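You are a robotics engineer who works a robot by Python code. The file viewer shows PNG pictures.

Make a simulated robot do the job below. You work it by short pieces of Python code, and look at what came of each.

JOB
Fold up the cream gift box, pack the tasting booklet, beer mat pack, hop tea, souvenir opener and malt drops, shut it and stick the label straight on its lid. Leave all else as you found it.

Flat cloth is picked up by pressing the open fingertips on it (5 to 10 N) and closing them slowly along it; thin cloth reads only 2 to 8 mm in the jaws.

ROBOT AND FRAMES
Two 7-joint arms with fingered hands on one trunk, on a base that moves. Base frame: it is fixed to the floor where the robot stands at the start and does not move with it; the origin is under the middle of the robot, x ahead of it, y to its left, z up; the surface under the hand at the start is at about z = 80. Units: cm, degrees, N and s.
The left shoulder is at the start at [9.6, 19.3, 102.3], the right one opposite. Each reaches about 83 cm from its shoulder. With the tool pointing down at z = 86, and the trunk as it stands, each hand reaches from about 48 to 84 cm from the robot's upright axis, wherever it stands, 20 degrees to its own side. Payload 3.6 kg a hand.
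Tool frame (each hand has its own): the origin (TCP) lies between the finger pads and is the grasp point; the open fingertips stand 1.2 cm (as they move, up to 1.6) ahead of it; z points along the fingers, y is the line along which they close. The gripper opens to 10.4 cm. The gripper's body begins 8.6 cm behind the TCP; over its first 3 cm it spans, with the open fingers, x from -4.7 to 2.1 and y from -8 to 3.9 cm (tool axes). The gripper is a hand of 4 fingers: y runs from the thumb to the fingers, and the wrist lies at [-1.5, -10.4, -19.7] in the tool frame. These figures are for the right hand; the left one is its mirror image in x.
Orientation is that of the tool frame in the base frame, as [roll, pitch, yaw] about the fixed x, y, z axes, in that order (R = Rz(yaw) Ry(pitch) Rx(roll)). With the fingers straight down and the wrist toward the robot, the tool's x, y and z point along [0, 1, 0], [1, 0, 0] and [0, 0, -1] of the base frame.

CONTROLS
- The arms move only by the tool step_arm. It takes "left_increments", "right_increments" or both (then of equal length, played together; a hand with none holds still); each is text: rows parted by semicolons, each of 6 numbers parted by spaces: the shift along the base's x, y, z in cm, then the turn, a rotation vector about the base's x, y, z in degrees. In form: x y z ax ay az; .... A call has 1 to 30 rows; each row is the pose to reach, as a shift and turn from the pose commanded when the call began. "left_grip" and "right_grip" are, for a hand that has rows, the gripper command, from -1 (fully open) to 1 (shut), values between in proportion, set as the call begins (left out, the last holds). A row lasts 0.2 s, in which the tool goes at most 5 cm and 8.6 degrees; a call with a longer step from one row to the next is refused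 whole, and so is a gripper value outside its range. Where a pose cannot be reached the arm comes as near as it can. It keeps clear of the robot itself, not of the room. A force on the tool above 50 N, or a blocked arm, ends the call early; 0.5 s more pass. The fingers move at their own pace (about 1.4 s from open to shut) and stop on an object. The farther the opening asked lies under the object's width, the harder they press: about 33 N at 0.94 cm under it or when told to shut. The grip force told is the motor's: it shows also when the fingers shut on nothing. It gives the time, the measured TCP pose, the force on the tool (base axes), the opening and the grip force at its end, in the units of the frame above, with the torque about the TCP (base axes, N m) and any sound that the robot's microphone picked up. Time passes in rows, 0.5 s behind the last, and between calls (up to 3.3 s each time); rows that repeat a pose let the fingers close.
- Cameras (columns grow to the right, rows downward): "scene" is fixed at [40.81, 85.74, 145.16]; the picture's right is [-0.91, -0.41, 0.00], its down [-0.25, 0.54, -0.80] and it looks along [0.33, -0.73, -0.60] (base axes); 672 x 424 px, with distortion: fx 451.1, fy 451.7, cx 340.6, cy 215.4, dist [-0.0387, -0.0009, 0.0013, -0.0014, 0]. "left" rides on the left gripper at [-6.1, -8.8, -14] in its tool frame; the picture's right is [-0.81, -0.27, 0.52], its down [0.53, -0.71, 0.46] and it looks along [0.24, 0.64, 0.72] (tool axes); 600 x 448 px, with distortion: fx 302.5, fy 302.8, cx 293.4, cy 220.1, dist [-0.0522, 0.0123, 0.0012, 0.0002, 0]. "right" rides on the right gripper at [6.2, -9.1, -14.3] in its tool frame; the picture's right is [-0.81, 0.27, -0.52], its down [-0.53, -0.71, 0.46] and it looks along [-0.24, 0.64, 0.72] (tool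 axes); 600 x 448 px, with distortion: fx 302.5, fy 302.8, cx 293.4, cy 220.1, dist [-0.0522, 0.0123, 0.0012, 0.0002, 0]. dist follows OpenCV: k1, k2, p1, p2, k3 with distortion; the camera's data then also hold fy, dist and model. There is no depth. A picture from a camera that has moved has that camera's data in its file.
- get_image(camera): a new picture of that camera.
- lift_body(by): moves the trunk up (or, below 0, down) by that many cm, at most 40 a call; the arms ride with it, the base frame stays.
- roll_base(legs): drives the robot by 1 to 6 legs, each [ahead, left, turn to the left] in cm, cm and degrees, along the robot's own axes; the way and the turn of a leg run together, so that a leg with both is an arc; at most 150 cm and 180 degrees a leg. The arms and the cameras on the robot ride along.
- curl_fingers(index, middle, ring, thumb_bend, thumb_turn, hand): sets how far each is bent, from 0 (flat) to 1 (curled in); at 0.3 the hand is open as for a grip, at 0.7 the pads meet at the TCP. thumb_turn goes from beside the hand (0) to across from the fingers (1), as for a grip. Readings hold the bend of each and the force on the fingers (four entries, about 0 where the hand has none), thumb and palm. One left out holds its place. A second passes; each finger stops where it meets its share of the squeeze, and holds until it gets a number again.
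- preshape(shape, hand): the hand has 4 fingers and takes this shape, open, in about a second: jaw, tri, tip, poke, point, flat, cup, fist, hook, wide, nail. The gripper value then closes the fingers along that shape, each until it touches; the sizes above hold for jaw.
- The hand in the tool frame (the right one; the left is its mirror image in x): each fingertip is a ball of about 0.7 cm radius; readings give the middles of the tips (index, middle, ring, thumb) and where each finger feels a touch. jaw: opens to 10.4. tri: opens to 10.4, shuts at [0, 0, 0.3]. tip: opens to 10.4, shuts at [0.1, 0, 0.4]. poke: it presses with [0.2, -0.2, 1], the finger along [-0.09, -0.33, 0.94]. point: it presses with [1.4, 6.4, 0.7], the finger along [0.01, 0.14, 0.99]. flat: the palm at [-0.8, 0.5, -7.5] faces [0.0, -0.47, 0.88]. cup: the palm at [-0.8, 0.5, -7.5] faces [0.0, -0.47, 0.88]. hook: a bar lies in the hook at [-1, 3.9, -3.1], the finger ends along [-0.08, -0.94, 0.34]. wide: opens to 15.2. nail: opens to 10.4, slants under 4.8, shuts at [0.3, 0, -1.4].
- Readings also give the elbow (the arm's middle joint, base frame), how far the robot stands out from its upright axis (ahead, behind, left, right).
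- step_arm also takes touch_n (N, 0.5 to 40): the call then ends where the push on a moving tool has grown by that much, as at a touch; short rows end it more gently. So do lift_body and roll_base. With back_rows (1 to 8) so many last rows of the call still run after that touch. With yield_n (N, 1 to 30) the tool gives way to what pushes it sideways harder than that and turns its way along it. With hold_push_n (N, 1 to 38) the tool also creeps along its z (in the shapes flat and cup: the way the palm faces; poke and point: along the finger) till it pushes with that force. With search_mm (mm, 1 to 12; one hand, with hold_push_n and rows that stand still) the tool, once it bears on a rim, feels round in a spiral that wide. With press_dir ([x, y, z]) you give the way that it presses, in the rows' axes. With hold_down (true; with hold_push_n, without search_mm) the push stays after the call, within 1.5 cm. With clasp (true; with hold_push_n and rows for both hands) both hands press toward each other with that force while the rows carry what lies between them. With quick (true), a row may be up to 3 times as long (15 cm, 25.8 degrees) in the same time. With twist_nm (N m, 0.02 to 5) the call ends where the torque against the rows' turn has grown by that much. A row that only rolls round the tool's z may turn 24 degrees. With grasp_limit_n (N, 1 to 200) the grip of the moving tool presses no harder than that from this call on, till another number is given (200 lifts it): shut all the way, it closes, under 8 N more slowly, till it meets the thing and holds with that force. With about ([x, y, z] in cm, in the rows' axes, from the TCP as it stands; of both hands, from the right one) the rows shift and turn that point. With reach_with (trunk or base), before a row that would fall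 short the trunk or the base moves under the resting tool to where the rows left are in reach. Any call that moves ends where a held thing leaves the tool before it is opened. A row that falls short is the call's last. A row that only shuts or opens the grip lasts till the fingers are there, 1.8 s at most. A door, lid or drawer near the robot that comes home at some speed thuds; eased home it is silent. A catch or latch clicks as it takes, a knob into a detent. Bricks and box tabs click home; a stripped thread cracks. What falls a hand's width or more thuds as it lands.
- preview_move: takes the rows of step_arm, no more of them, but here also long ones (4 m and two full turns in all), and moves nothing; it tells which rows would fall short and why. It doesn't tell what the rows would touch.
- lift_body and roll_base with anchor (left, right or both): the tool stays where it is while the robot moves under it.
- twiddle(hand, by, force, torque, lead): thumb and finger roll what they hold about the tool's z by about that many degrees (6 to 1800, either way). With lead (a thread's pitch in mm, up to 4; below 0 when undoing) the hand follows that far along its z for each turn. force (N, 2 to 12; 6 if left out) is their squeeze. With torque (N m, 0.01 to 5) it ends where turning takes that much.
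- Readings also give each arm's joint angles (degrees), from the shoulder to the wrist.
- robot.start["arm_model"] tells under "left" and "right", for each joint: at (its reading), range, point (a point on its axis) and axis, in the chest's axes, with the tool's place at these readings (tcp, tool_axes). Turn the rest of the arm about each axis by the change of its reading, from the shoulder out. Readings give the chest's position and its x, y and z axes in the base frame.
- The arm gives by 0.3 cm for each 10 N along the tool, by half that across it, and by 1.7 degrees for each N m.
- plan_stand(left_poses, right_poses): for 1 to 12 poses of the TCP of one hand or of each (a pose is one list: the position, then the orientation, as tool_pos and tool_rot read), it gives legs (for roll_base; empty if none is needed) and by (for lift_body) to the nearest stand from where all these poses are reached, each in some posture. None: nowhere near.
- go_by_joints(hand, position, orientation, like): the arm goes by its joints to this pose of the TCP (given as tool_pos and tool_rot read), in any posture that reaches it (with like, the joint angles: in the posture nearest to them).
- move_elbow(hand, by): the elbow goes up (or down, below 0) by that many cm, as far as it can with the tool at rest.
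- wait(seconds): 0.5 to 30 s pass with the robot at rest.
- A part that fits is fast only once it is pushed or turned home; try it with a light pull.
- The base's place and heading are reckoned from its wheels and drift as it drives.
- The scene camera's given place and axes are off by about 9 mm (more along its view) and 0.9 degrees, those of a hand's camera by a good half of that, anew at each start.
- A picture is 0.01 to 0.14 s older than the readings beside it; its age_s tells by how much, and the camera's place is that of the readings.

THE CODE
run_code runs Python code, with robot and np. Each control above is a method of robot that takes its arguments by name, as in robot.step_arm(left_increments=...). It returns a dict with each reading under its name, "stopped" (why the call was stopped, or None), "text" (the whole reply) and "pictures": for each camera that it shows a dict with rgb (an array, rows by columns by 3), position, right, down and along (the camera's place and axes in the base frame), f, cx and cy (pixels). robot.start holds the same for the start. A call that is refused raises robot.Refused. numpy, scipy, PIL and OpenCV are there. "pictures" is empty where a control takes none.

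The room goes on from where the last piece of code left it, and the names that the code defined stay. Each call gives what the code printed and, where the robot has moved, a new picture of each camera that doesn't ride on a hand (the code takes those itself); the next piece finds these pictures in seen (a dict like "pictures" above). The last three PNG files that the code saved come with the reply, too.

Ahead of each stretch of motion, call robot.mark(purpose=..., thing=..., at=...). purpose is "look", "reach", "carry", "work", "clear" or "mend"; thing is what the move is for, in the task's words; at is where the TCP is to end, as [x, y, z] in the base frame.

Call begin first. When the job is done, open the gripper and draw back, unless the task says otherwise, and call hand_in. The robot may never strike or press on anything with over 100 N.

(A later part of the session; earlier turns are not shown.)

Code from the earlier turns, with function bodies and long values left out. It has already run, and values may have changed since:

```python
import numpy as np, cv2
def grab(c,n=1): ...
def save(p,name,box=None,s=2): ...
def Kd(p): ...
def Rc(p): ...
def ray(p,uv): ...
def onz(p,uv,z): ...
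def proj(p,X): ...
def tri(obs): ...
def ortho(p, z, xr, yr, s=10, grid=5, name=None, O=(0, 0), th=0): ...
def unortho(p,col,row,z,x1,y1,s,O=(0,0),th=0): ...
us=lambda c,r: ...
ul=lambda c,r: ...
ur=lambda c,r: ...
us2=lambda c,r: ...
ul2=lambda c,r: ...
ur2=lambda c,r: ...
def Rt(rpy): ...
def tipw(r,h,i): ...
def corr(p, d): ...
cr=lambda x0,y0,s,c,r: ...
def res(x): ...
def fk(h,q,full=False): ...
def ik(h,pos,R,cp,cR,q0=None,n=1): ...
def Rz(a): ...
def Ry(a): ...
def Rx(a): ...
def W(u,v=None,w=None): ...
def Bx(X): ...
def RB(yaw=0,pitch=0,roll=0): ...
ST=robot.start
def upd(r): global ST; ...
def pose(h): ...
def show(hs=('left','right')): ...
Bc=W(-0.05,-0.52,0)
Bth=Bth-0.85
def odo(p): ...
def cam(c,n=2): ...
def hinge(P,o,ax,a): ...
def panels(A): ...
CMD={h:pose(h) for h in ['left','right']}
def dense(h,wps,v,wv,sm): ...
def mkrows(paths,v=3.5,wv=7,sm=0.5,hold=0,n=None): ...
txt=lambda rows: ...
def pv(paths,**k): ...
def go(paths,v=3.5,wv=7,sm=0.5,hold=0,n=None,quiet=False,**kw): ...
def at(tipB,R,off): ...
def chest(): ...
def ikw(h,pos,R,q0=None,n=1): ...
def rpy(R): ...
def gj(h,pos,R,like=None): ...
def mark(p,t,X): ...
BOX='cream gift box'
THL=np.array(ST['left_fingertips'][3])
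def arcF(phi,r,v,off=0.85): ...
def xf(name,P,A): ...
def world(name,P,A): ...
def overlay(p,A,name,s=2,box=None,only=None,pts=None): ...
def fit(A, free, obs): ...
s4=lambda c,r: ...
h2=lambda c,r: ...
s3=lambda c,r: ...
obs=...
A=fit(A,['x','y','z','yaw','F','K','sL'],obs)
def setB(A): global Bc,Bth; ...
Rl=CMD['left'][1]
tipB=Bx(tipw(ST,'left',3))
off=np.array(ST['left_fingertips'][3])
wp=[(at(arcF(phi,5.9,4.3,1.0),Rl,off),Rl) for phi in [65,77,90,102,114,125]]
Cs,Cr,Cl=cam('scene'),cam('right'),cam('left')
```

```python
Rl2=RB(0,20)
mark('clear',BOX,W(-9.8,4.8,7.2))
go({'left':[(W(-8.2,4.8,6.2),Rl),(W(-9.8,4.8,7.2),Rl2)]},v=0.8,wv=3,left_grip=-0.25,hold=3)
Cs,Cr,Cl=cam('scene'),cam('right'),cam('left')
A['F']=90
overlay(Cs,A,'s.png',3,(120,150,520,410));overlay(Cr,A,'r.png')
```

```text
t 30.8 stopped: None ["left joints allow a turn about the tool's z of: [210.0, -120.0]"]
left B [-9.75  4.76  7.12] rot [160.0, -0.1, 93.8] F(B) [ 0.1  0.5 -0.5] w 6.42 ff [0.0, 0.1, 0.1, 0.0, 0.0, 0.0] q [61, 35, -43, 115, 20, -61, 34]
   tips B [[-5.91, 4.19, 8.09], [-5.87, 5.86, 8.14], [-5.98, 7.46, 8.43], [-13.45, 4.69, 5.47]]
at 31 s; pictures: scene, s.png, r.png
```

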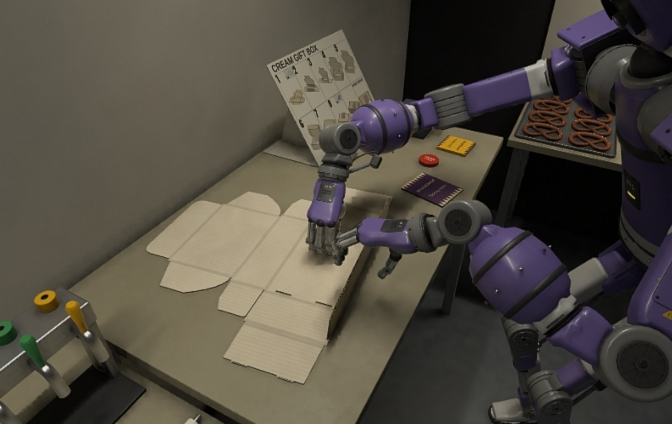

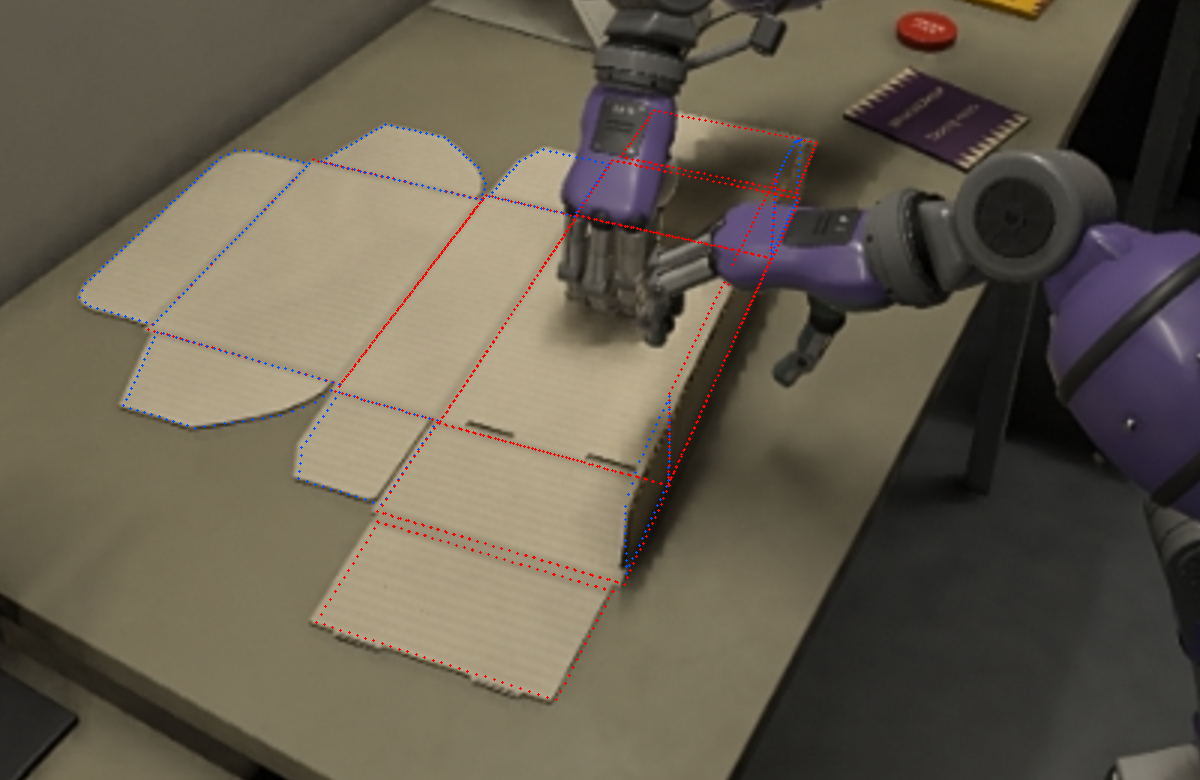

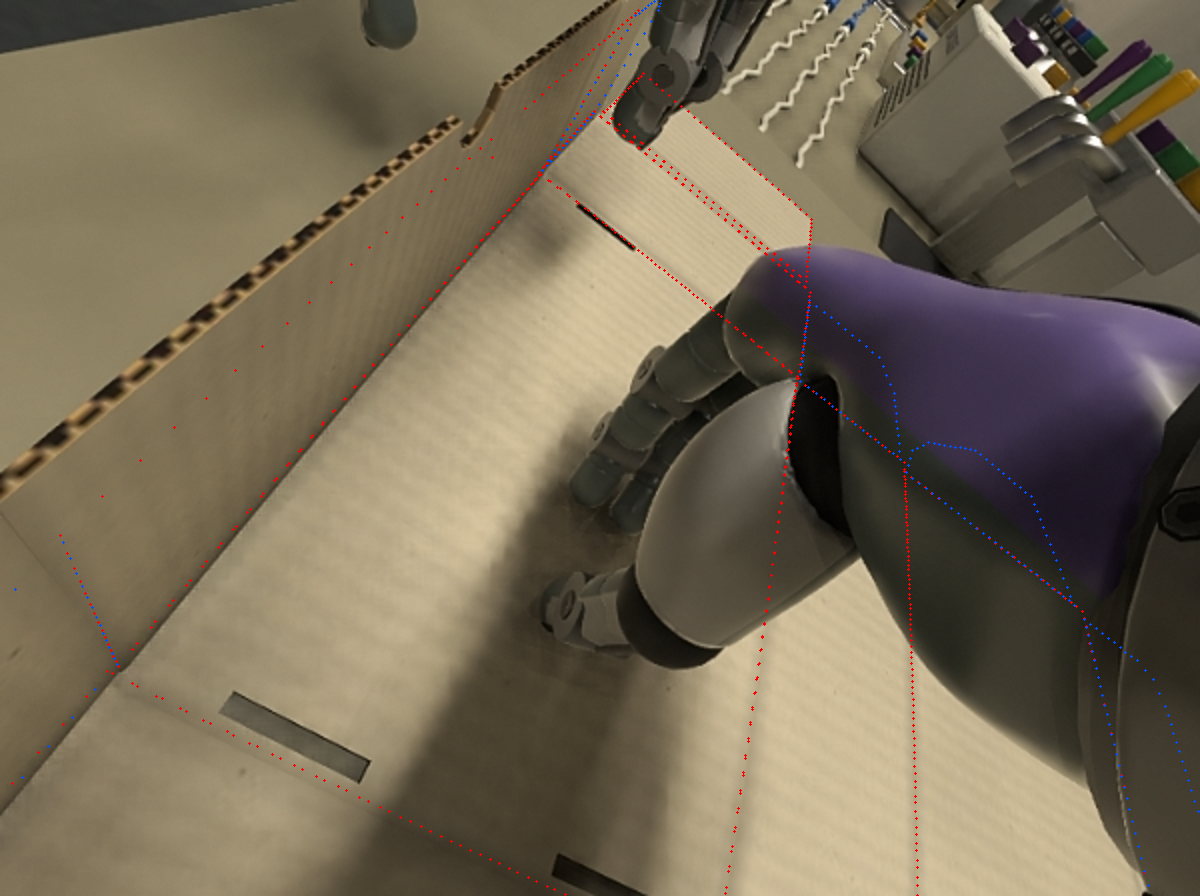

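```python
A=fit(A,['F'],[(Cr,'F',[(-15.8,-1),(-15.8,-10)],h2(0,486)),(Cr,'F',(-15.8,-1),h2(455,120)),(Cr,'F',(-15.8,1),h2(499,86))])
def Ryz(y,z):
    z=np.array(z,float);z/=np.linalg.norm(z);y=np.array(y,float);y=y-z*(y@z);y/=np.linalg.norm(y)
    return Rz(Bth)@np.c_[np.cross(y,z),y,z]
sd=lambda a:np.sin(np.radians(a));cd=lambda a:np.cos(np.radians(a))
def RW(rho,gam,al,s=1): return Ryz([sd(rho),0,-cd(rho)],[sd(gam)*cd(al),s*cd(gam)*cd(al),-sd(al)])
IDX=np.array([0.65,5.8,0.28]);MID=np.array([-1.12,5.92,0.35])
Anow=dict(A);At=dict(A,x=63.5,y=19.5,yaw=24);setB(At)
q=ST['right_joint angles']
for tip,R in [([15,-22,14],RW(75,20,35)),([21,-21,4],RW(25,25,10)),([22,-13.5,2.6],RW(25,25,10)),([18,-14,9],RW(55,20,10)),([8,-14,13],RW(90,15,10)),([0,-14,10.5],RW(125,5,15))]:
    q=ikw('right',at(tip,R,MID),R,q)
q=ST['left_joint angles']
FL=np.array([1.1,10.6,-2])
for p,R in [(W(-8.4,3.8,5.7),RB(0,8)),(W(-6,3.8,16),RB(0,0)),(W(-6,10,13),RB(-45,8)),(at([-1,7.5,1],RB(-90,8),FL),RB(-90,8))]:
    q=ikw('left',p,R,q)
setB(A)
```

```text
{'F': 84.2} res [-0.3  2.6 -1.5 -0.6  1.2]
right q [ 65.  49. -33. 100.  53. -43.  75.] err 0.0 margin 44 elbowB [-31. -45.  20.] wristB [ -6. -32.  26.]
right q [ 85.  27. -35.  49.  76. -59. 100.] err 0.0 margin 47 elbowB [-22. -35.  22.] wristB [  7. -34.  22.]
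right q [ 87.  20. -40.  47.  72. -54. 106.] err 0.0 margin 43 elbowB [-20. -31.  22.] wristB [  8. -26.  21.]
right q [ 65.  28. -25.  85.  54. -48.  95.] err 0.0 margin 51 elbowB [-28. -35.  14.] wristB [ -1. -26.  21.]
right q [ 42.  43. -26. 108.  65. -15.  62.] err 0.0 margin 36 elbowB [-38. -43.  13.] wristB [-13. -29.  15.]
right q [ 55.  59. -61.  95.  25.  37.  82.] err 0.0 margin 49 elbowB [-37. -48.  20.] wristB [-15. -35.   6.]
left q [ 92.  39. -87. 130.  20. -90.  87.] err 0.01 margin 14 elbowB [-25.  34.  24.] wristB [-21.   5.  24.]
left q [120.  38. -92. 124.  54. -86.  86.] err 0.0 margin 20 elbowB [-22.  34.  36.] wristB [-16.   5.  36.]
left q [ 86.  60. -60. 122.  68. -55.  12.] err 0.0 margin 22 elbowB [-33.  42.  27.] wristB [-14.  20.  31.]
left q [ 76.  41. -51.  66. 104. -76. -84.] err 0.0 margin 39 elbowB [-29.  35.  20.] wristB [-1. 31. 16.]
at 31 s; pictures: none, as the robot has not moved
```

```python
Rp=RB(0,12)
mark('reach',BOX,W(-8.5,3.8,5.6))
go({'left':[(W(-8.5,3.8,5.6),Rp)]},v=0.7,wv=2,hold=5,left_grip=1,grasp_limit_n=16)
print(ST['left_grasp_force'],ST['left_fingertips'])
CMD['right']=pose('right')
p0,R0=CMD['right']
setB(At);pR1=at([14,-24,15],RW(75,20,35),MID);RR1=RW(75,20,35);setB(A)
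mark('clear',BOX,pR1)
path={'right':[(p0+[0,0,6],R0),(p0+[1,-8,13],R0),(pR1,RR1)]}
pv(path)
```

```text
t 33.5 stopped: None ["left joints allow a turn about the tool's z of: [190.0, -110.0]"]
left B [-8.37  3.72  5.78] rot [167.9, 0.1, 93.7] F(B) [ 0.3 -0.4 -0.5] w 0.0 ff [0.1, 0.6, 0.5, 0.0, 1.4, 0.0] q [66, 30, -46, 108, 25, -67, 31]
   tips B [[-7.81, 3.12, 5.44], [-7.88, 4.89, 5.33], [-7.88, 6.45, 5.77], [-9.54, 3.68, 5.24]]
11.3 [[-0.6, 0.48, 0.45], [1.17, 0.39, 0.54], [2.73, 0.48, 0.11], [-0.04, -1.25, 0.28]]
{'right': 22} every row is in reach
right fingertips at the last pose, as now bent (base frame): [[81.8, 4.0, 95.2], [81.8, 3.0, 93.8], [82.0, 1.8, 92.7], [77.9, 3.4, 94.8]]
at 34 s; pictures: scene
```

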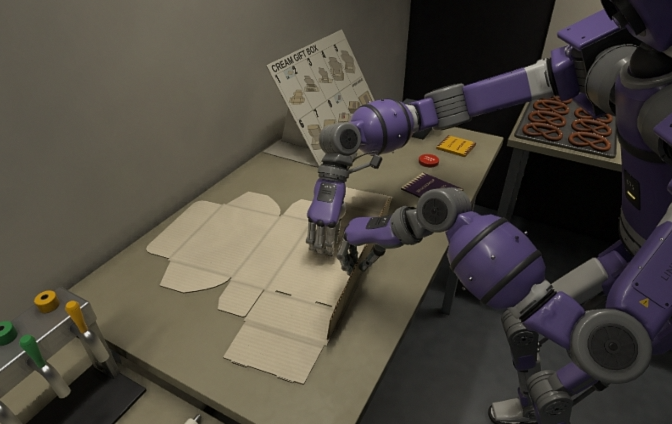

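```python
go(path,right_grip=-1);show(['left']);print(ST['left_grasp_force'])
gB=Bx(pose('left')[0])
wp=[]
for f,hh in [(0.05,2.0),(0.3,4.5),(0.6,7),(0.85,9.5),(1,11)]:
    Ai={k:A[k]+f*(At[k]-A[k]) for k in ['x','y','yaw']};setB(Ai)
    wp.append((W(gB+[hh*0.13,0,hh]),RB(0,12-hh*1.1)))
setB(At)
mark('carry',BOX,wp[-1][0])
pv({'left':wp},v=1.6,wv=3)
go({'left':wp},v=1.6,wv=3,hold=2)
Cs,Cr,Cl=cam('scene'),cam('right'),cam('left')
A=dict(At,pitch=13.7,z=79.8+11*30.6/46.5,F=84)
overlay(Cs,A,'s.png',3,(120,120,520,410));overlay(Cr,A,'r.png')
```

```text
right off by 1.16 0.2
t 38.3 stopped: None ["right joints allow a turn about the tool's z of: [140.0, -20.0]"]
right B [  5.96 -18.02  15.09] rot [-178.0, -54.9, 91.7] F(B) [0.2 0.7 0.5] w 9.85 ff [0.1, 0.0, 0.0, 0.0, 0.0, 0.0] q [68, 57, -41, 102, 57, -36, 78]
   tips B [[11.82, -17.5, 15.33], [11.74, -18.31, 13.88], [11.91, -19.67, 12.69], [0.14, -17.77, 15.06]]
t 38.3 stopped: None ["right joints allow a turn about the tool's z of: [140.0, -20.0]"]
left B [-8.23  3.8   5.57] rot [168.0, 0.0, 93.6] F(B) [-0.2 -0.5 -0.5] w 0.0 ff [6.6, 6.2, 2.0, 0.1, 14.8, 0.0] q [66, 30, -46, 108, 25, -67, 31]
   tips B [[-7.82, 3.26, 5.37], [-7.86, 5.04, 5.23], [-7.93, 6.45, 5.65], [-9.11, 3.81, 5.2]]
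16.1
{'left': 11} every row is in reach
left fingertips at the last pose, as now bent (base frame): [[56.3, 19.9, 96.1], [55.6, 21.5, 96.0], [54.9, 22.8, 96.4], [54.9, 19.9, 96.2]]
t 41.7 stopped: None ["left joints allow a turn about the tool's z of: [230.0, -100.0]"]
left B [-6.82  3.81 16.66] rot [-179.9, 0.0, 113.7] F(B) [-0.3 -0.3 -0.8] w 0.01 ff [6.9, 6.7, 0.3, 0.1, 13.8, 0.0] q [80, 24, -45, 126, 31, -115, 57]
   tips B [[-6.31, 3.34, 16.4], [-6.51, 4.84, 16.29], [-6.51, 6.65, 16.8], [-7.61, 3.83, 16.46]]
at 42 s; pictures: scene, s.png, r.png
```

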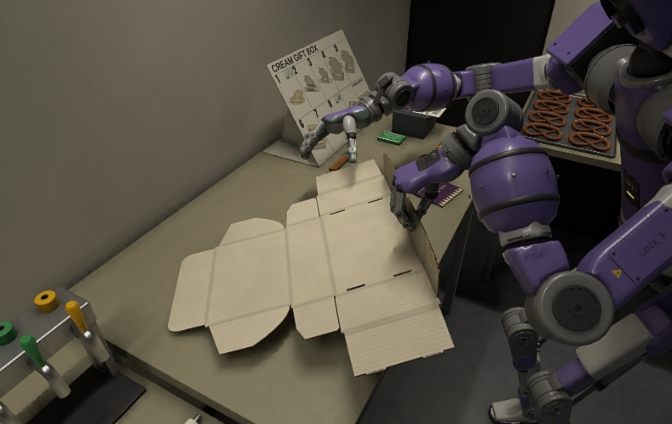

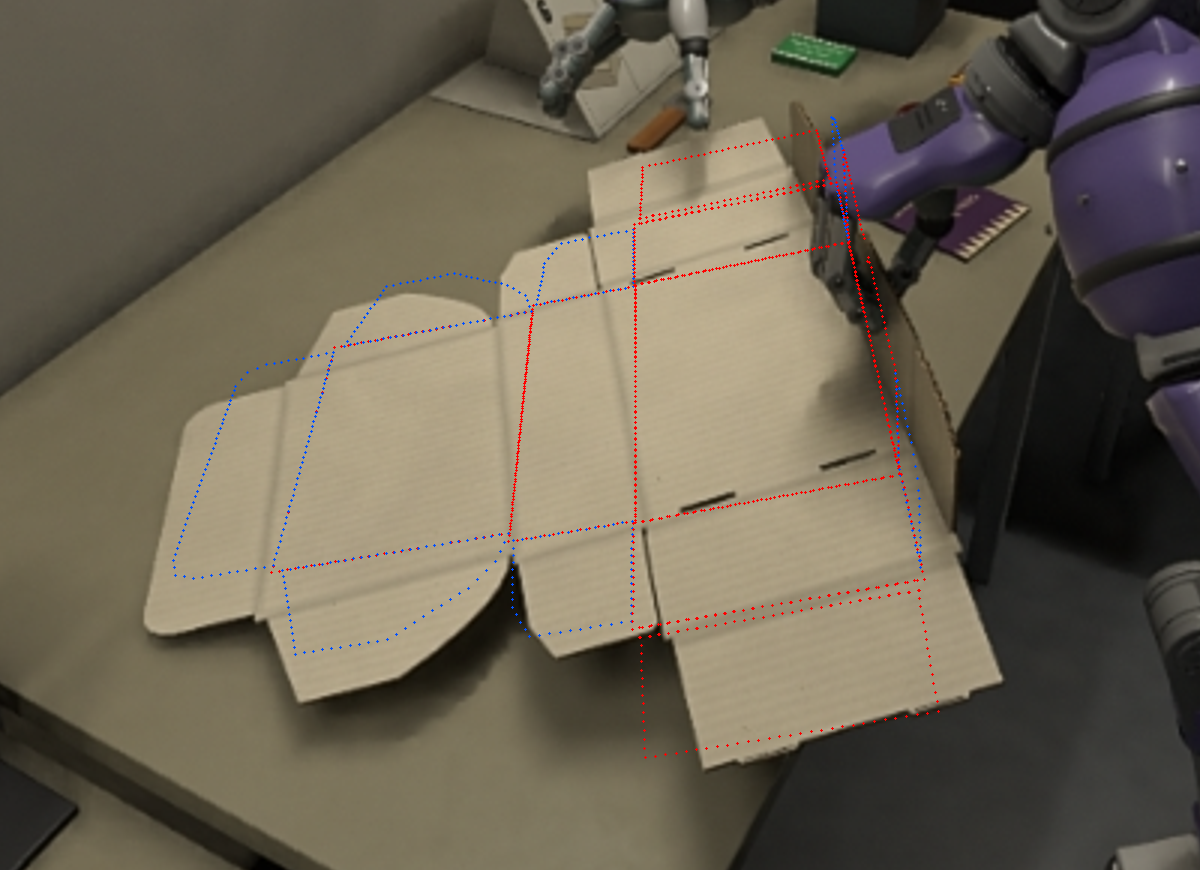

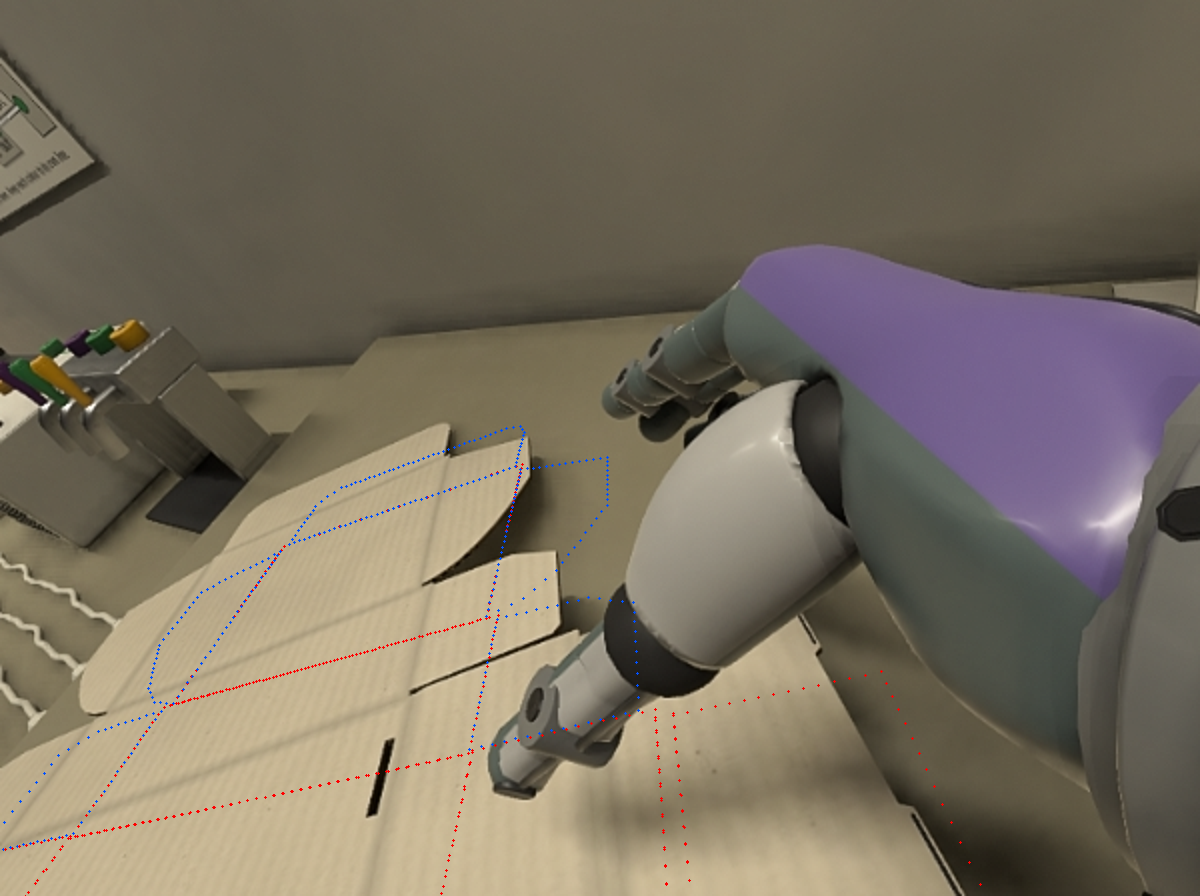

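```python
s3b=lambda c,r:cr(120,120,3,c,r)
obs=[(Cs,'base',(4.2,11.48),s3b(708,502)),(Cs,'base',(-4.2,11.48),s3b(848,459)),(Cs,'base',(-4.2,-11.48),s3b(767,241)),(Cs,'base',(4.2,-11.48),s3b(654,277)),
(Cs,'bL',(7.35,28.35),s3b(704,768)),(Cs,'bL',(-7.35,28.35),s3b(1002,680)),(Cs,'bR',(7.35,-28.35),s3b(588,172)),(Cs,'bR',(-7.35,-28.35),s3b(763,118)),(Cs,'eKL',(14,19.33),s3b(556,657)),(Cs,'wR',(28.2,-17.95),s3b(335,313)),(Cs,'wL',(28.2,17.95),s3b(300,702)),(Cs,'wL',(22.6,17.95),s3b(401,678)),(Cs,'lid',(31.25,11.1),s3b(257,620)),(Cs,'lid',(31.25,-11.1),s3b(287,381)),(Cs,'lid',(15.8,11.1),s3b(513,554)),
(Cs,'eFR',(-14.1,-19.33),s3b(791,103)),
(Cr,'base',(4.2,-11.48),h2(381,777)),(Cr,'base',(8,-11.95),h2(411,692)),(Cr,'lid',(15.8,-11.1),h2(424,584)),(Cr,'eKR',(14,-19.33),h2(555,551)),(Cr,'wR',(28.2,-17.95),h2(528,436))]
A['yaw']=33
A=fit(A,['x','y','z','yaw','pitch','roll','F','K','lid'],obs)
setB(A);show()
print(Bx(world('wR',[(22.6,-17.95),(28.2,-17.95),(18,-15),(23,-14)],A)).round(1),Bx(world('eKR',[(14,-19.33),(15.2,-17)],A)).round(1),Bx(world('tuck',[(38.6,-8),(38.6,8)],A)).round(1))
```

```text
{'x': 63.84, 'y': 21.15, 'z': 88.92, 'yaw': 31.78, 'pitch': 14.86, 'roll': 1.11, 'F': 78.84, 'K': 2.05, 'lid': 0.84} res [ 0.   0.6 -0.1  1.1 -0.5  0.8 -0.5  0.3  0.1 -0.3 -0.5  0.  -0.4 -0.2
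 -1.1  0.2  0.   0.  -0.4 -0.3  0.3 -0.1 -0.2 -0.5  0.5 -0.5  0.2 -0.6
  0.5 -0.4 -0.1 -0.9  0.1 -1.1 -0.6  1.  -2.1  0.7  0.6 -0.   0.6  0.6]
t 41.7 stopped: None ["left joints allow a turn about the tool's z of: [230.0, -100.0]"]
left B [-7.4   3.48 16.66] rot [-179.9, 0.0, 113.7] F(B) [-0.3 -0.3 -0.8] w 0.01 ff [6.9, 6.7, 0.3, 0.1, 13.8, 0.0] q [80, 24, -45, 126, 31, -115, 57]
   tips B [[-6.96, 2.94, 16.4], [-6.95, 4.46, 16.29], [-6.71, 6.25, 16.8], [-8.18, 3.6, 16.46]]
right B [  4.3 -23.8  15.1] rot [-178.0, -54.8, 91.8] F(B) [-0.5  0.1 -0.4] w 9.85 ff [0.0, 0.0, 0.0, 0.0, 0.1, 0.1] q [68, 57, -41, 102, 57, -36, 78]
   tips B [[9.72, -26.08, 15.34], [9.28, -26.76, 13.89], [8.79, -28.04, 12.71], [-0.72, -20.85, 15.07]]
[[ 21.9 -18.    3.7]
 [ 27.4 -18.    2.5]
 [ 17.4 -15.    4.7]
 [ 22.3 -14.    3.7]] [[ 13.5 -19.3   5.5]
 [ 14.7 -17.    5.3]] [[37.6 -8.   0.6]
 [37.7  8.   0.9]]
at 42 s; pictures: none, as the robot has not moved
```

```python
pL,RL=CMD['left']
pL2=pL+[-0.3,-0.3,2.5];RL2=Rz(-8)@Rz(Bth)@Ry(-3)@Rz(-Bth)@RL
d=Rz(-8)@(np.array([A['x'],A['y'],0])-pL*[1,1,0])+pL2*[1,1,0]
A.update(x=d[0],y=d[1],yaw=A['yaw']-8,pitch=18,z=A['z']+2.0);setB(A);print(Bc)
Rw=RW(25,18,10)
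path={'left':[(pL2,RL2)],'right':[(at([20,-24,8],RW(40,20,18),MID),RW(40,20,18)),(at([21,-23,4.5],Rw,MID),Rw)]}
pv(path,v=2,wv=5)
mark('reach',BOX,path['right'][-1][0])
go(path,v=2,wv=5)
Cs,Cr,Cl=cam('scene'),cam('right'),cam('left')
overlay(Cs,A,'s.png',3,(120,120,520,410));overlay(Cr,A,'r.png')
```

```text
[63.59142934 19.71173318 79.8       ]
{'left': 16, 'right': 16} every row is in reach
left fingertips at the last pose, as now bent (base frame): [[56.1, 19.6, 98.6], [55.5, 21.0, 98.5], [55.0, 22.7, 99.0], [54.7, 19.7, 98.7]]
right fingertips at the last pose, as now bent (base frame): [[93.5, 7.4, 85.2], [92.0, 7.2, 84.4], [90.6, 6.6, 83.6], [87.9, 8.6, 95.4]]
t 45.4 stopped: None ["left joints allow a turn about the tool's z of: [230.0, -100.0]", "right joints allow a turn about the tool's z of: [10.0, -80.0]"]
left B [-7.37  3.55 19.06] rot [177.4, -0.5, 106.2] F(B) [-0.3 -0.3  0.3] w 0.01 ff [7.9, 6.0, 0.2, 0.0, 13.9, 0.1] q [93, 33, -55, 129, 44, -105, 63]
   tips B [[-6.83, 2.98, 18.8], [-6.92, 4.53, 18.71], [-6.94, 6.25, 19.18], [-8.14, 3.67, 18.82]]
right B [ 19.84 -21.77  10.3 ] rot [-101.0, -24.4, 10.2] F(B) [0.8 0.1 0.1] w 9.85 ff [0.1, 0.0, 0.1, 0.1, 0.0, 0.0] q [91, 26, -36, 36, 84, -64, 83]
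   tips B [[22.52, -23.3, 5.28], [21.09, -22.78, 4.61], [19.48, -22.87, 3.78], [17.89, -19.9, 15.46]]
at 45 s; pictures: scene, s.png, r.png
```

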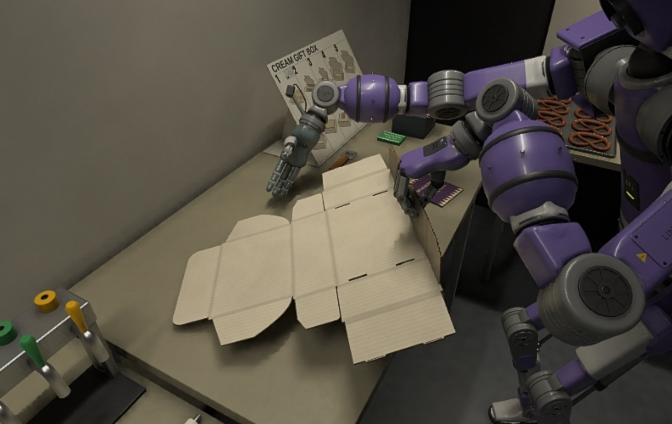

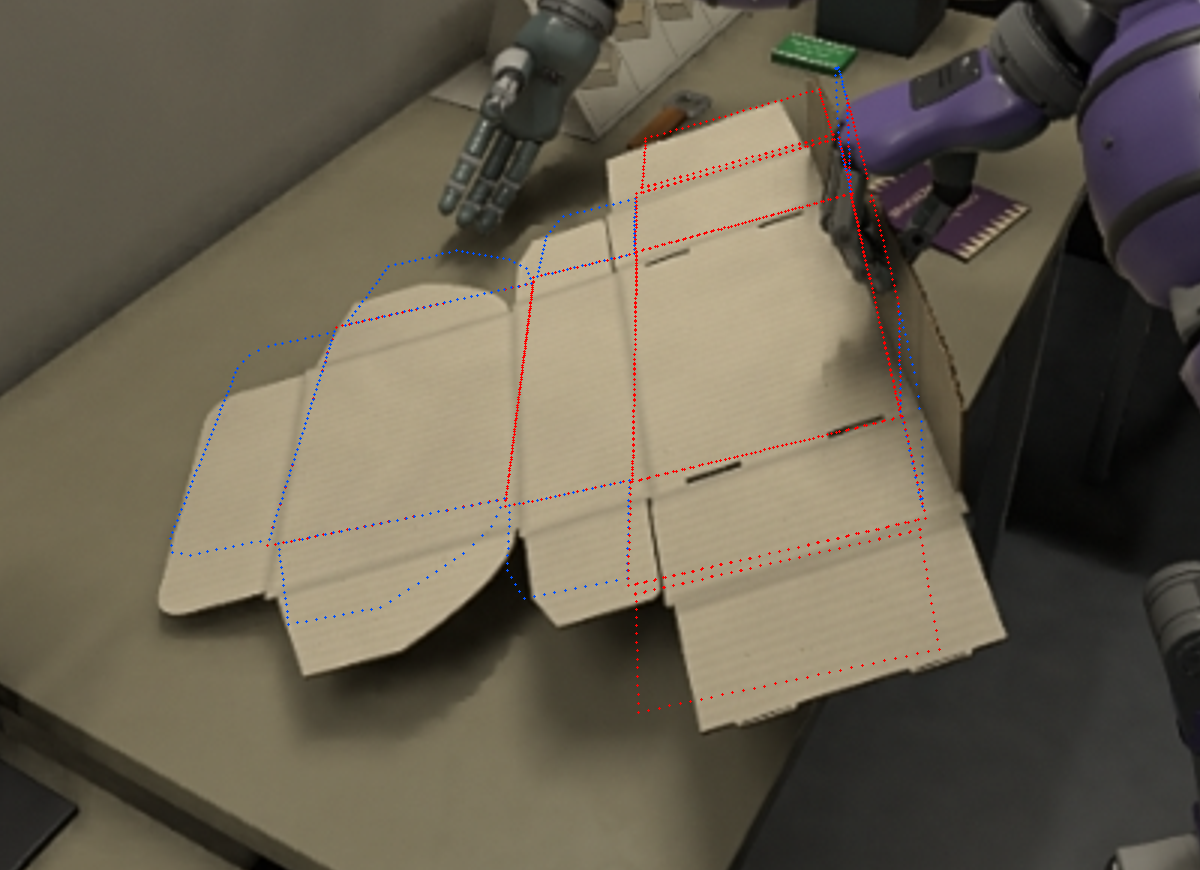

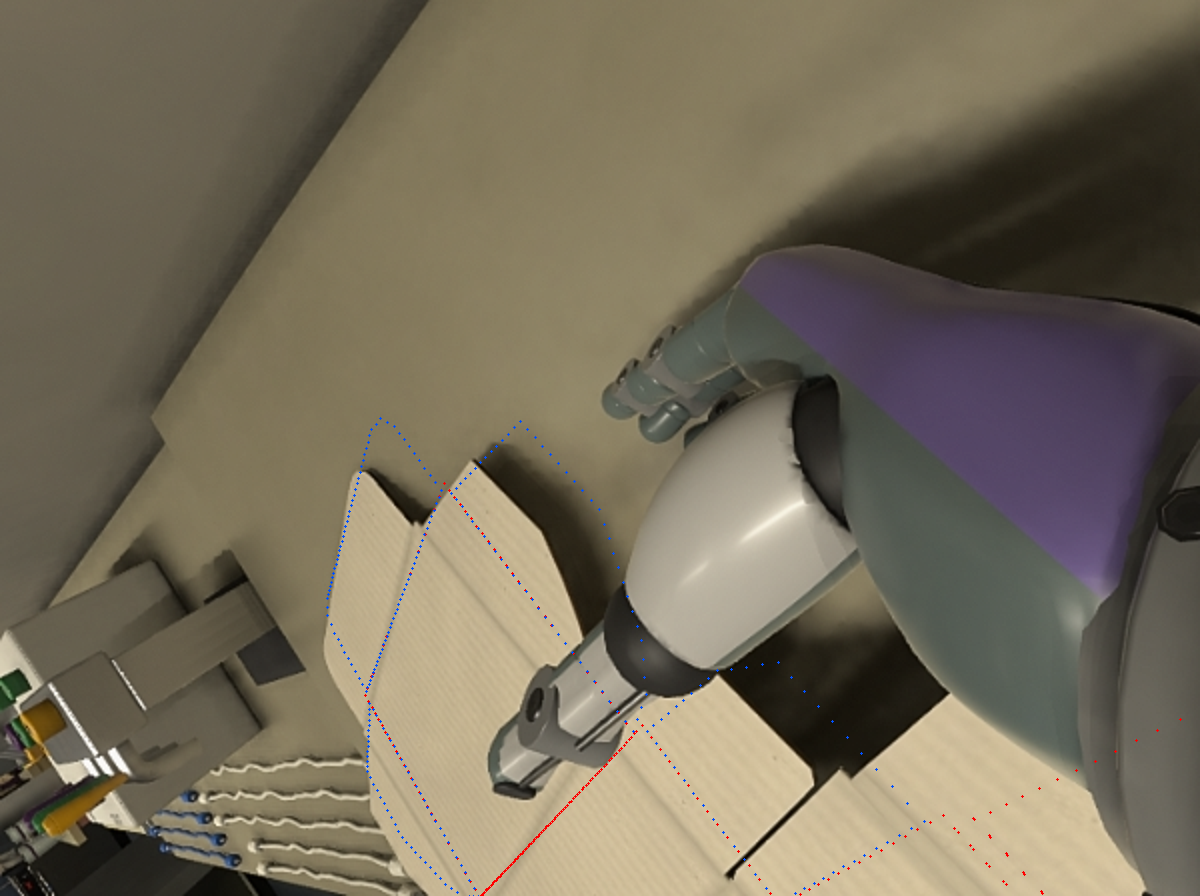

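```python
obs=[(Cs,'base',(4.2,11.48),s3b(714,472)),(Cs,'base',(-4.2,11.48),s3b(856,426)),(Cs,'base',(-4.2,-11.48),s3b(781,219)),(Cs,'base',(4.2,-11.48),s3b(667,257)),
(Cs,'bL',(7.35,28.35),s3b(701,732)),(Cs,'bL',(-7.35,28.35),s3b(1006,636)),(Cs,'bR',(7.35,-28.35),s3b(607,160)),(Cs,'bR',(-7.35,-28.35),s3b(782,101)),(Cs,'eKL',(14,19.33),s3b(559,627)),(Cs,'wL',(28.2,17.95),s3b(305,676)),(Cs,'wL',(22.6,17.95),s3b(404,650)),(Cs,'lid',(31.25,11.1),s3b(265,598)),(Cs,'lid',(31.25,-11.1),s3b(305,371)),(Cs,'lid',(15.8,11.1),s3b(518,531)),
(Cr,'base',(8,-11.95),h2(727,878)),(Cr,'wR',(28.2,-17.95),h2(473,460)),(Cr,'wR',(22.6,-17.95),h2(540,528)),(Cr,'lid',(31.25,-11.1),h2(416,522)),(Cr,'sR',(8.05,-20),h2(842,770))]
A=fit(A,['x','y','z','yaw','pitch','roll','K','lid'],obs)
setB(A);show()
print(Bx(world('wR',[(22.6,-17.95),(28.2,-17.95),(18,-15),(23,-14)],A)).round(1),Bx(world('eKR',[(14,-19.33),(15.2,-17)],A)).round(1),Bx(world('tuck',[(38.6,-8),(38.6,8)],A)).round(1))
Rw=RW(20,20,10)
pv({'right':[(at([21.3,-21,2.7],Rw,MID),Rw),(at([21.3,-13.8,2.7],Rw,MID),Rw)]})
```

```text
{'x': 63.41, 'y': 20.62, 'z': 90.81, 'yaw': 30.56, 'pitch': 18.49, 'roll': 2.98, 'K': 2.97, 'lid': 0.63} res [-0.1  0.8 -0.7  0.6 -0.6  0.5  0.   0.8 -0.3 -0.5 -1.6 -0.2 -0.1  0.6
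 -1.4  0.  -0.4  0.1  0.8  0.1  0.3 -0.1  1.7 -0.1  1.3 -0.3  1.1 -1.
  1.2  1.4 -0.6 -0.8  0.8  0.9 -0.4 -0.1 -1.3 -0.3]
t 45.4 stopped: None ["left joints allow a turn about the tool's z of: [230.0, -100.0]", "right joints allow a turn about the tool's z of: [10.0, -80.0]"]
left B [-7.2   3.52 19.06] rot [177.4, -0.5, 106.2] F(B) [-0.4 -0.2  0.3] w 0.01 ff [7.9, 6.0, 0.2, 0.0, 13.9, 0.1] q [93, 33, -55, 129, 44, -105, 63]
   tips B [[-6.74, 2.89, 18.8], [-6.64, 4.44, 18.71], [-6.46, 6.15, 19.18], [-7.96, 3.73, 18.82]]
right B [ 16.82 -24.84  10.3 ] rot [-101.0, -24.4, 10.2] F(B) [ 0.8 -0.   0.1] w 9.85 ff [0.1, 0.0, 0.1, 0.1, 0.0, 0.0] q [91, 26, -36, 36, 84, -64, 83]
   tips B [[19.3, -26.67, 5.28], [17.95, -25.99, 4.61], [16.34, -25.88, 3.78], [15.11, -22.74, 15.46]]
[[ 21.4 -18.    3.9]
 [ 26.8 -18.    2.4]
 [ 17.  -15.    5.2]
 [ 21.9 -14.    3.9]] [[ 13.1 -19.3   6. ]
 [ 14.3 -17.    5.8]] [[37.  -8.1  0.2]
 [37.3  7.9  1. ]]
{'right': 6} right hand would fall short: row 2, 3, 4, 5, 6 (row 2: the arm is stretched; short by 1.6 cm and 2.0 degrees; the last pose is in reach with the trunk moved by -5.0 cm; with reach_with the robot looks for a place from which the rows are in reach)
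right fingertips at the last pose, as now bent (base frame): [[90.3, 20.0, 83.2], [88.7, 19.7, 82.6], [87.3, 18.9, 82.0], [85.5, 20.9, 93.9]]
at 45 s; pictures: scene
```

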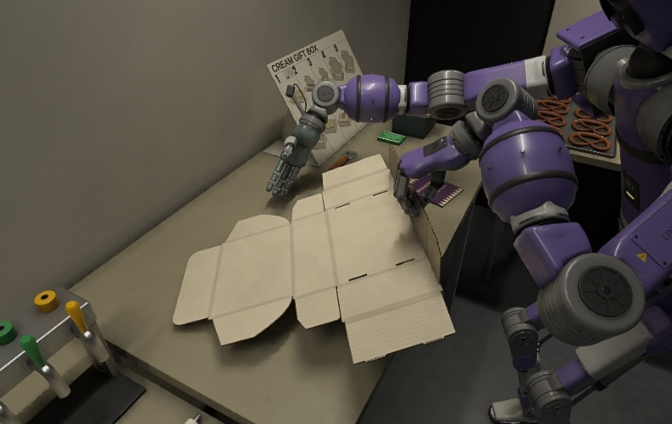

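```python
pL,RL=CMD['left']
pL2=pL+[-0.8,-1.0,1.8];RL2=Rz(-9)@RL
d=Rz(-7.5)@(np.array([A['x'],A['y'],0])-pL*[1,1,0])+pL2*[1,1,0]
A.update(x=d[0],y=d[1],yaw=A['yaw']-7.5,pitch=20.5,z=A['z']+1.4);setB(A);print(Bc)
Rw=RW(10,20,10)
path={'left':[(pL2,RL2)],'right':[(at([20.5,-22,2.3],Rw,MID),Rw)]}
pv(path,v=1.2,wv=2)
mark('reach',BOX,path['right'][-1][0])
go(path,v=1.2,wv=2,hold=1)
Cs,Cr,Cl=cam('scene'),cam('right'),cam('left')
overlay(Cs,A,'s.png',3,(120,120,520,410));overlay(Cr,A,'r.png')
```

```text
[62.638261   18.57437917 79.8       ]
{'left': 10, 'right': 10} every row is in reach
left fingertips at the last pose, as now bent (base frame): [[55.3, 18.5, 100.4], [54.9, 20.0, 100.3], [54.4, 21.6, 100.8], [53.9, 18.8, 100.5]]
right fingertips at the last pose, as now bent (base frame): [[91.7, 6.5, 82.6], [90.1, 6.5, 82.2], [88.4, 5.9, 81.9], [89.1, 8.3, 93.8]]
t 48.2 stopped: None ["left joints allow a turn about the tool's z of: [220.0, -110.0]", "right joints allow a turn about the tool's z of: [0.0, 0.0]"]
left B [-7.12  3.4  20.89] rot [177.2, -0.2, 97.1] F(B) [ 0.7  0.  -0.5] w 0.0 ff [8.1, 5.5, 0.2, 0.0, 13.8, 0.1] q [94, 34, -52, 131, 50, -102, 56]
   tips B [[-6.71, 2.68, 20.45], [-6.53, 4.3, 20.54], [-6.3, 6.0, 20.99], [-7.93, 3.49, 20.65]]
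right B [ 20.89 -21.27   8.33] rot [-100.2, -9.5, 4.8] F(B) [-0.3  0.7 -0.4] w 9.85 ff [0.1, 0.1, 0.1, 0.0, 0.0, 0.0] q [100, 20, -39, 13, 87, -70, 84]
   tips B [[22.14, -22.5, 2.71], [20.64, -21.82, 2.45], [18.88, -21.73, 2.04], [20.4, -19.75, 13.93]]
at 48 s; pictures: scene, s.png, r.png
```

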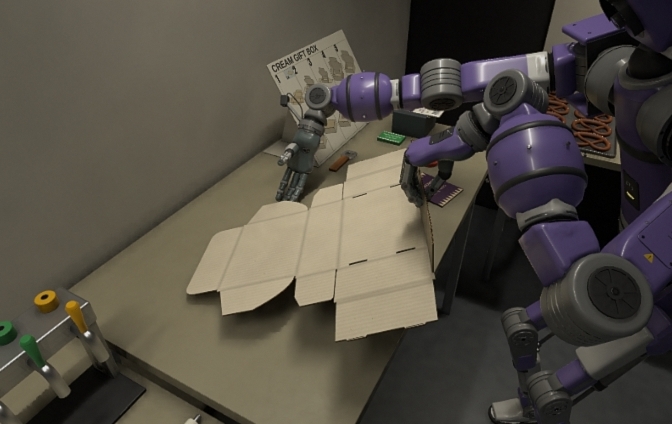

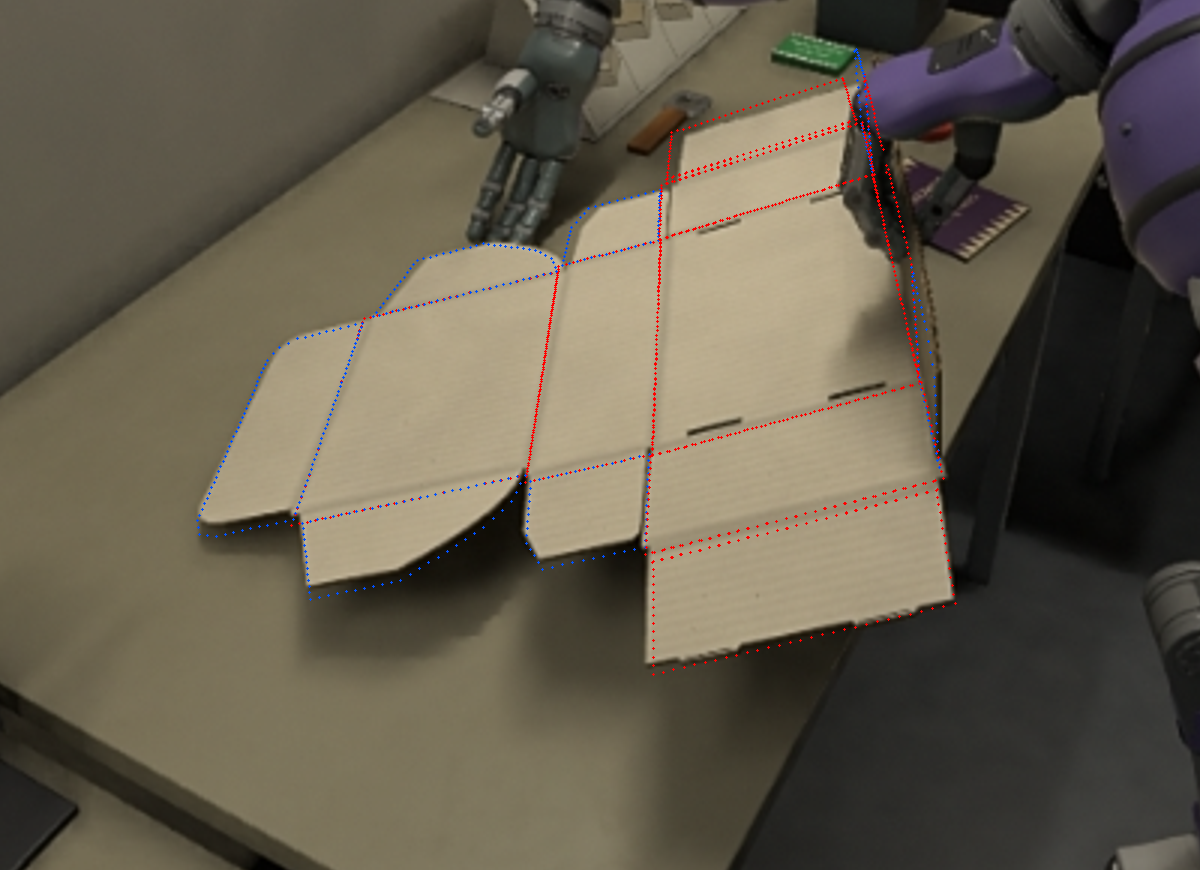

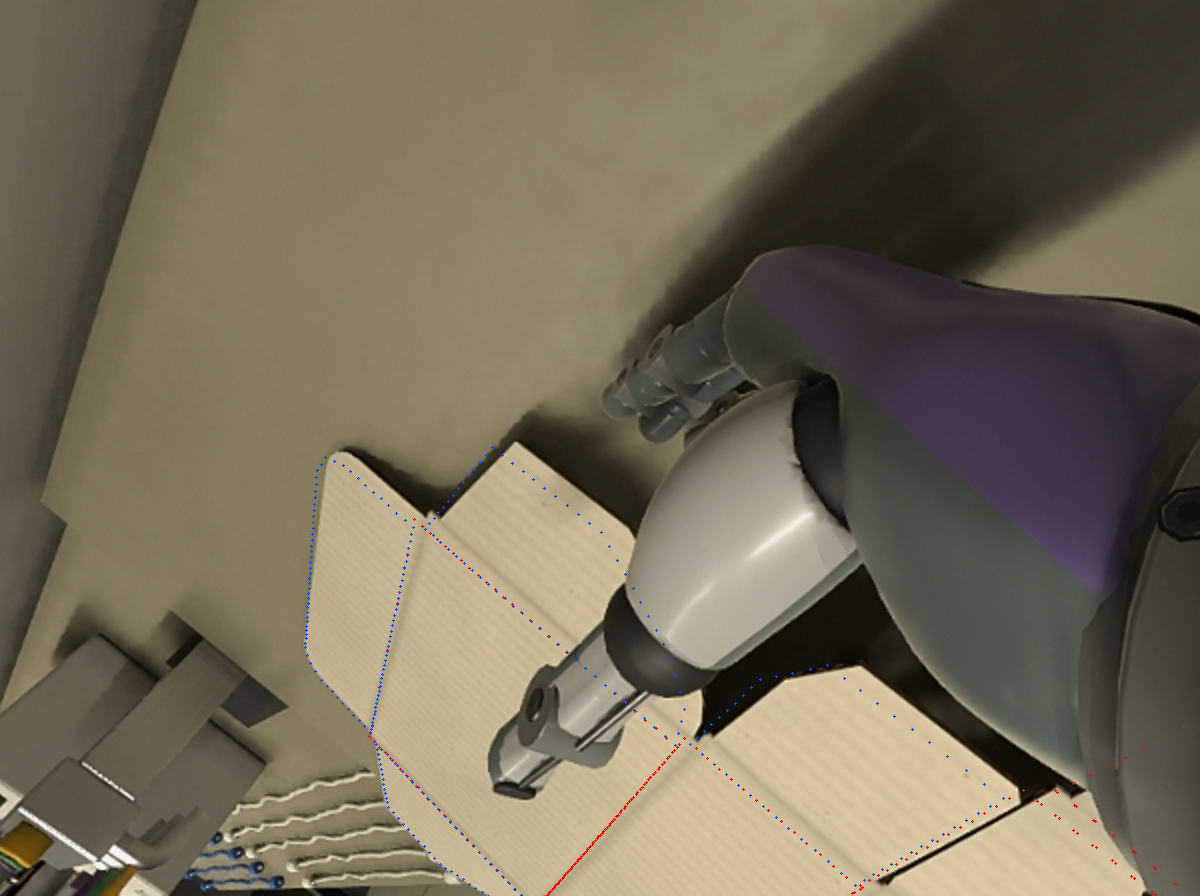

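```python
obs=[(Cs,'base',(4.2,11.48),s3b(714,427)),(Cs,'base',(-4.2,11.48),s3b(857,390)),(Cs,'base',(4.2,-11.48),s3b(719,227)),
(Cs,'bL',(7.35,28.35),s3b(646,663)),(Cs,'bL',(-7.35,28.35),s3b(955,599)),(Cs,'bR',(7.35,-28.35),s3b(682,134)),(Cs,'eKL',(14,19.33),s3b(538,558)),(Cs,'wL',(28.2,17.95),s3b(307,584)),(Cs,'wL',(22.6,17.95),s3b(399,569)),(Cs,'lid',(31.25,11.1),s3b(293,513)),(Cs,'lid',(15.8,11.1),s3b(525,469)),(Cs,'wR',(28.2,-17.95),s3b(420,259)),
(Cr,'base',(8,-11.95),h2(878,882)),(Cr,'wR',(28.2,-17.95),h2(516,442)),(Cr,'wR',(22.6,-17.95),h2(630,527)),(Cr,'lid',(31.25,-11.1),h2(431,512)),(Cr,'lid',(15.8,-11.1),h2(697,738)),(Cr,'eKR',(14,-19.33),h2(861,665))]
A=fit(A,['x','y','z','yaw','pitch','roll','K','lid'],obs)
setB(A);show(['right'])
print(Bx(world('wR',[(22.6,-17.95),(28.2,-17.95),(18,-15),(23,-14)],A)).round(1),Bx(world('eKR',[(14,-19.33),(15.2,-17)],A)).round(1),Bx(world('tuck',[(38.6,-8),(38.6,8)],A)).round(1))
Rw=RW(12,18,10)
pv({'right':[(at([20.3,-13.6,2.2],Rw,MID),Rw)]},v=1.5)
```

```text
{'x': 62.35, 'y': 18.32, 'z': 92.11, 'yaw': 21.89, 'pitch': 19.83, 'roll': 4.09, 'K': 1.92, 'lid': 1.52} res [ 0.   0.8 -0.6  1.4 -0.2  0.8 -0.4 -0.2 -2.3 -0.4  0.9  1.1  0.5  0.5
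  0.8  0.4  0.1 -0.1  0.3  0.2  1.1 -0.4  2.9 -0.1  2.   1.8  0.2 -1.
 -0.6 -0.4 -0.8  0.7  0.2  2.9 -1.1 -1.9]
t 48.2 stopped: None ["left joints allow a turn about the tool's z of: [220.0, -110.0]", "right joints allow a turn about the tool's z of: [0.0, 0.0]"]
right B [ 21.68 -20.71   8.33] rot [-100.2, -9.5, 4.8] F(B) [-0.3  0.7 -0.4] w 9.85 ff [0.1, 0.1, 0.1, 0.0, 0.0, 0.0] q [100, 20, -39, 13, 87, -70, 84]
   tips B [[22.95, -21.92, 2.71], [21.44, -21.27, 2.45], [19.68, -21.21, 2.04], [21.16, -19.2, 13.93]]
[[ 21.1 -18.    4.2]
 [ 26.4 -18.    2.6]
 [ 16.7 -15.    5.7]
 [ 21.5 -14.    4.3]] [[ 12.8 -19.3   6.5]
 [ 14.  -17.    6.3]] [[36.7 -8.1  0.3]
 [37.   7.9  1.4]]
{'right': 7} every row is in reach
right fingertips at the last pose, as now bent (base frame): [[87.9, 13.5, 82.5], [86.2, 13.4, 82.1], [84.6, 12.8, 81.7], [84.8, 15.2, 93.7]]
at 48 s; pictures: scene
```

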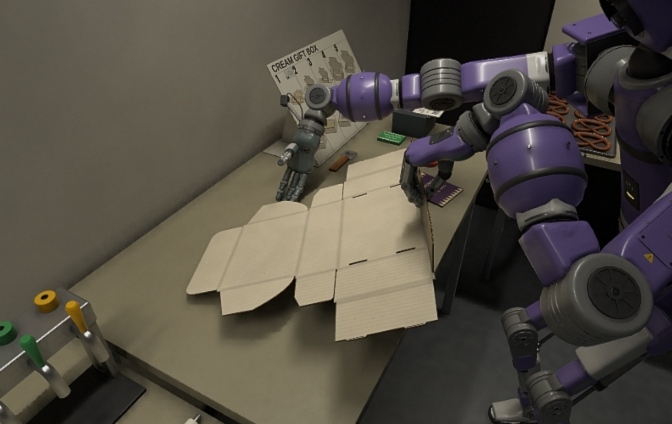

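```python
mark('reach',BOX,at([21,-12.9,2.2],Rw,MID))
go({'right':[(at([21,-12.9,2.2],Rw,MID),Rw)]},v=1.8)
pL,RL=CMD['left'];b=Bx(pL)
RL2=Rz(Bth)@Ry(-7)@Rz(-Bth)@Rz(4)@RL
mark('carry',BOX,W(b[0]-0.9,b[1]+0.7,5.75))
go({'left':[(W(b[0]-0.7,b[1]+0.7,9),RL2),(W(b[0]-0.9,b[1]+0.7,5.75),RL2,1.0)]},v=2.2,hold=1);show(['right'])
Cs,Cr,Cl=cam('scene'),cam('right'),cam('left')
A.update(pitch=-6,roll=0,z=80.7,K=0,lid=0,F=86);A['x'],A['y']=W(0,0.7,0)[:2]
overlay(Cs,A,'s.png',3,(120,120,520,410));overlay(Cr,A,'r.png')
```

```text
t 50.0 stopped: None ["right joints allow a turn about the tool's z of: [10.0, -60.0]"]
right B [ 21.09 -12.19   8.4 ] rot [-100.0, -11.3, 5.7] F(B) [-0.6  0.  -0.4] w 9.7 ff [0.3, 0.1, 0.0, 0.0, 0.1, 0.0] q [91, 21, -42, 40, 83, -64, 104]
   tips B [[22.53, -13.54, 2.65], [21.05, -12.78, 2.51], [19.3, -12.75, 2.05], [20.38, -10.66, 13.98]]
t 52.5 stopped: None ["left joints allow a turn about the tool's z of: [250.0, -40.0]"]
left B [-7.73  4.22  5.86] rot [170.2, -1.8, 101.1] F(B) [ 0.7 -0.4 -0.4] w 0.0 ff [9.6, 3.9, 0.1, 0.0, 13.1, 0.1] q [73, 42, -68, 133, 15, -84, 62]
   tips B [[-7.15, 3.56, 5.67], [-7.3, 5.3, 5.64], [-7.17, 6.89, 6.05], [-8.39, 4.36, 5.4]]
t 52.5 stopped: None ["left joints allow a turn about the tool's z of: [250.0, -40.0]"]
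right B [ 21.09 -12.2    8.35] rot [-100.0, -11.2, 5.6] F(B) [ 0.5  0.4 -0.7] w 9.66 ff [0.5, 0.1, 0.0, 0.1, 0.0, 0.1] q [91, 21, -42, 39, 83, -64, 103]
   tips B [[22.53, -13.46, 2.8], [21.04, -12.79, 2.46], [19.28, -12.75, 2.0], [20.38, -10.67, 13.93]]
at 53 s; pictures: scene, s.png, r.png
```

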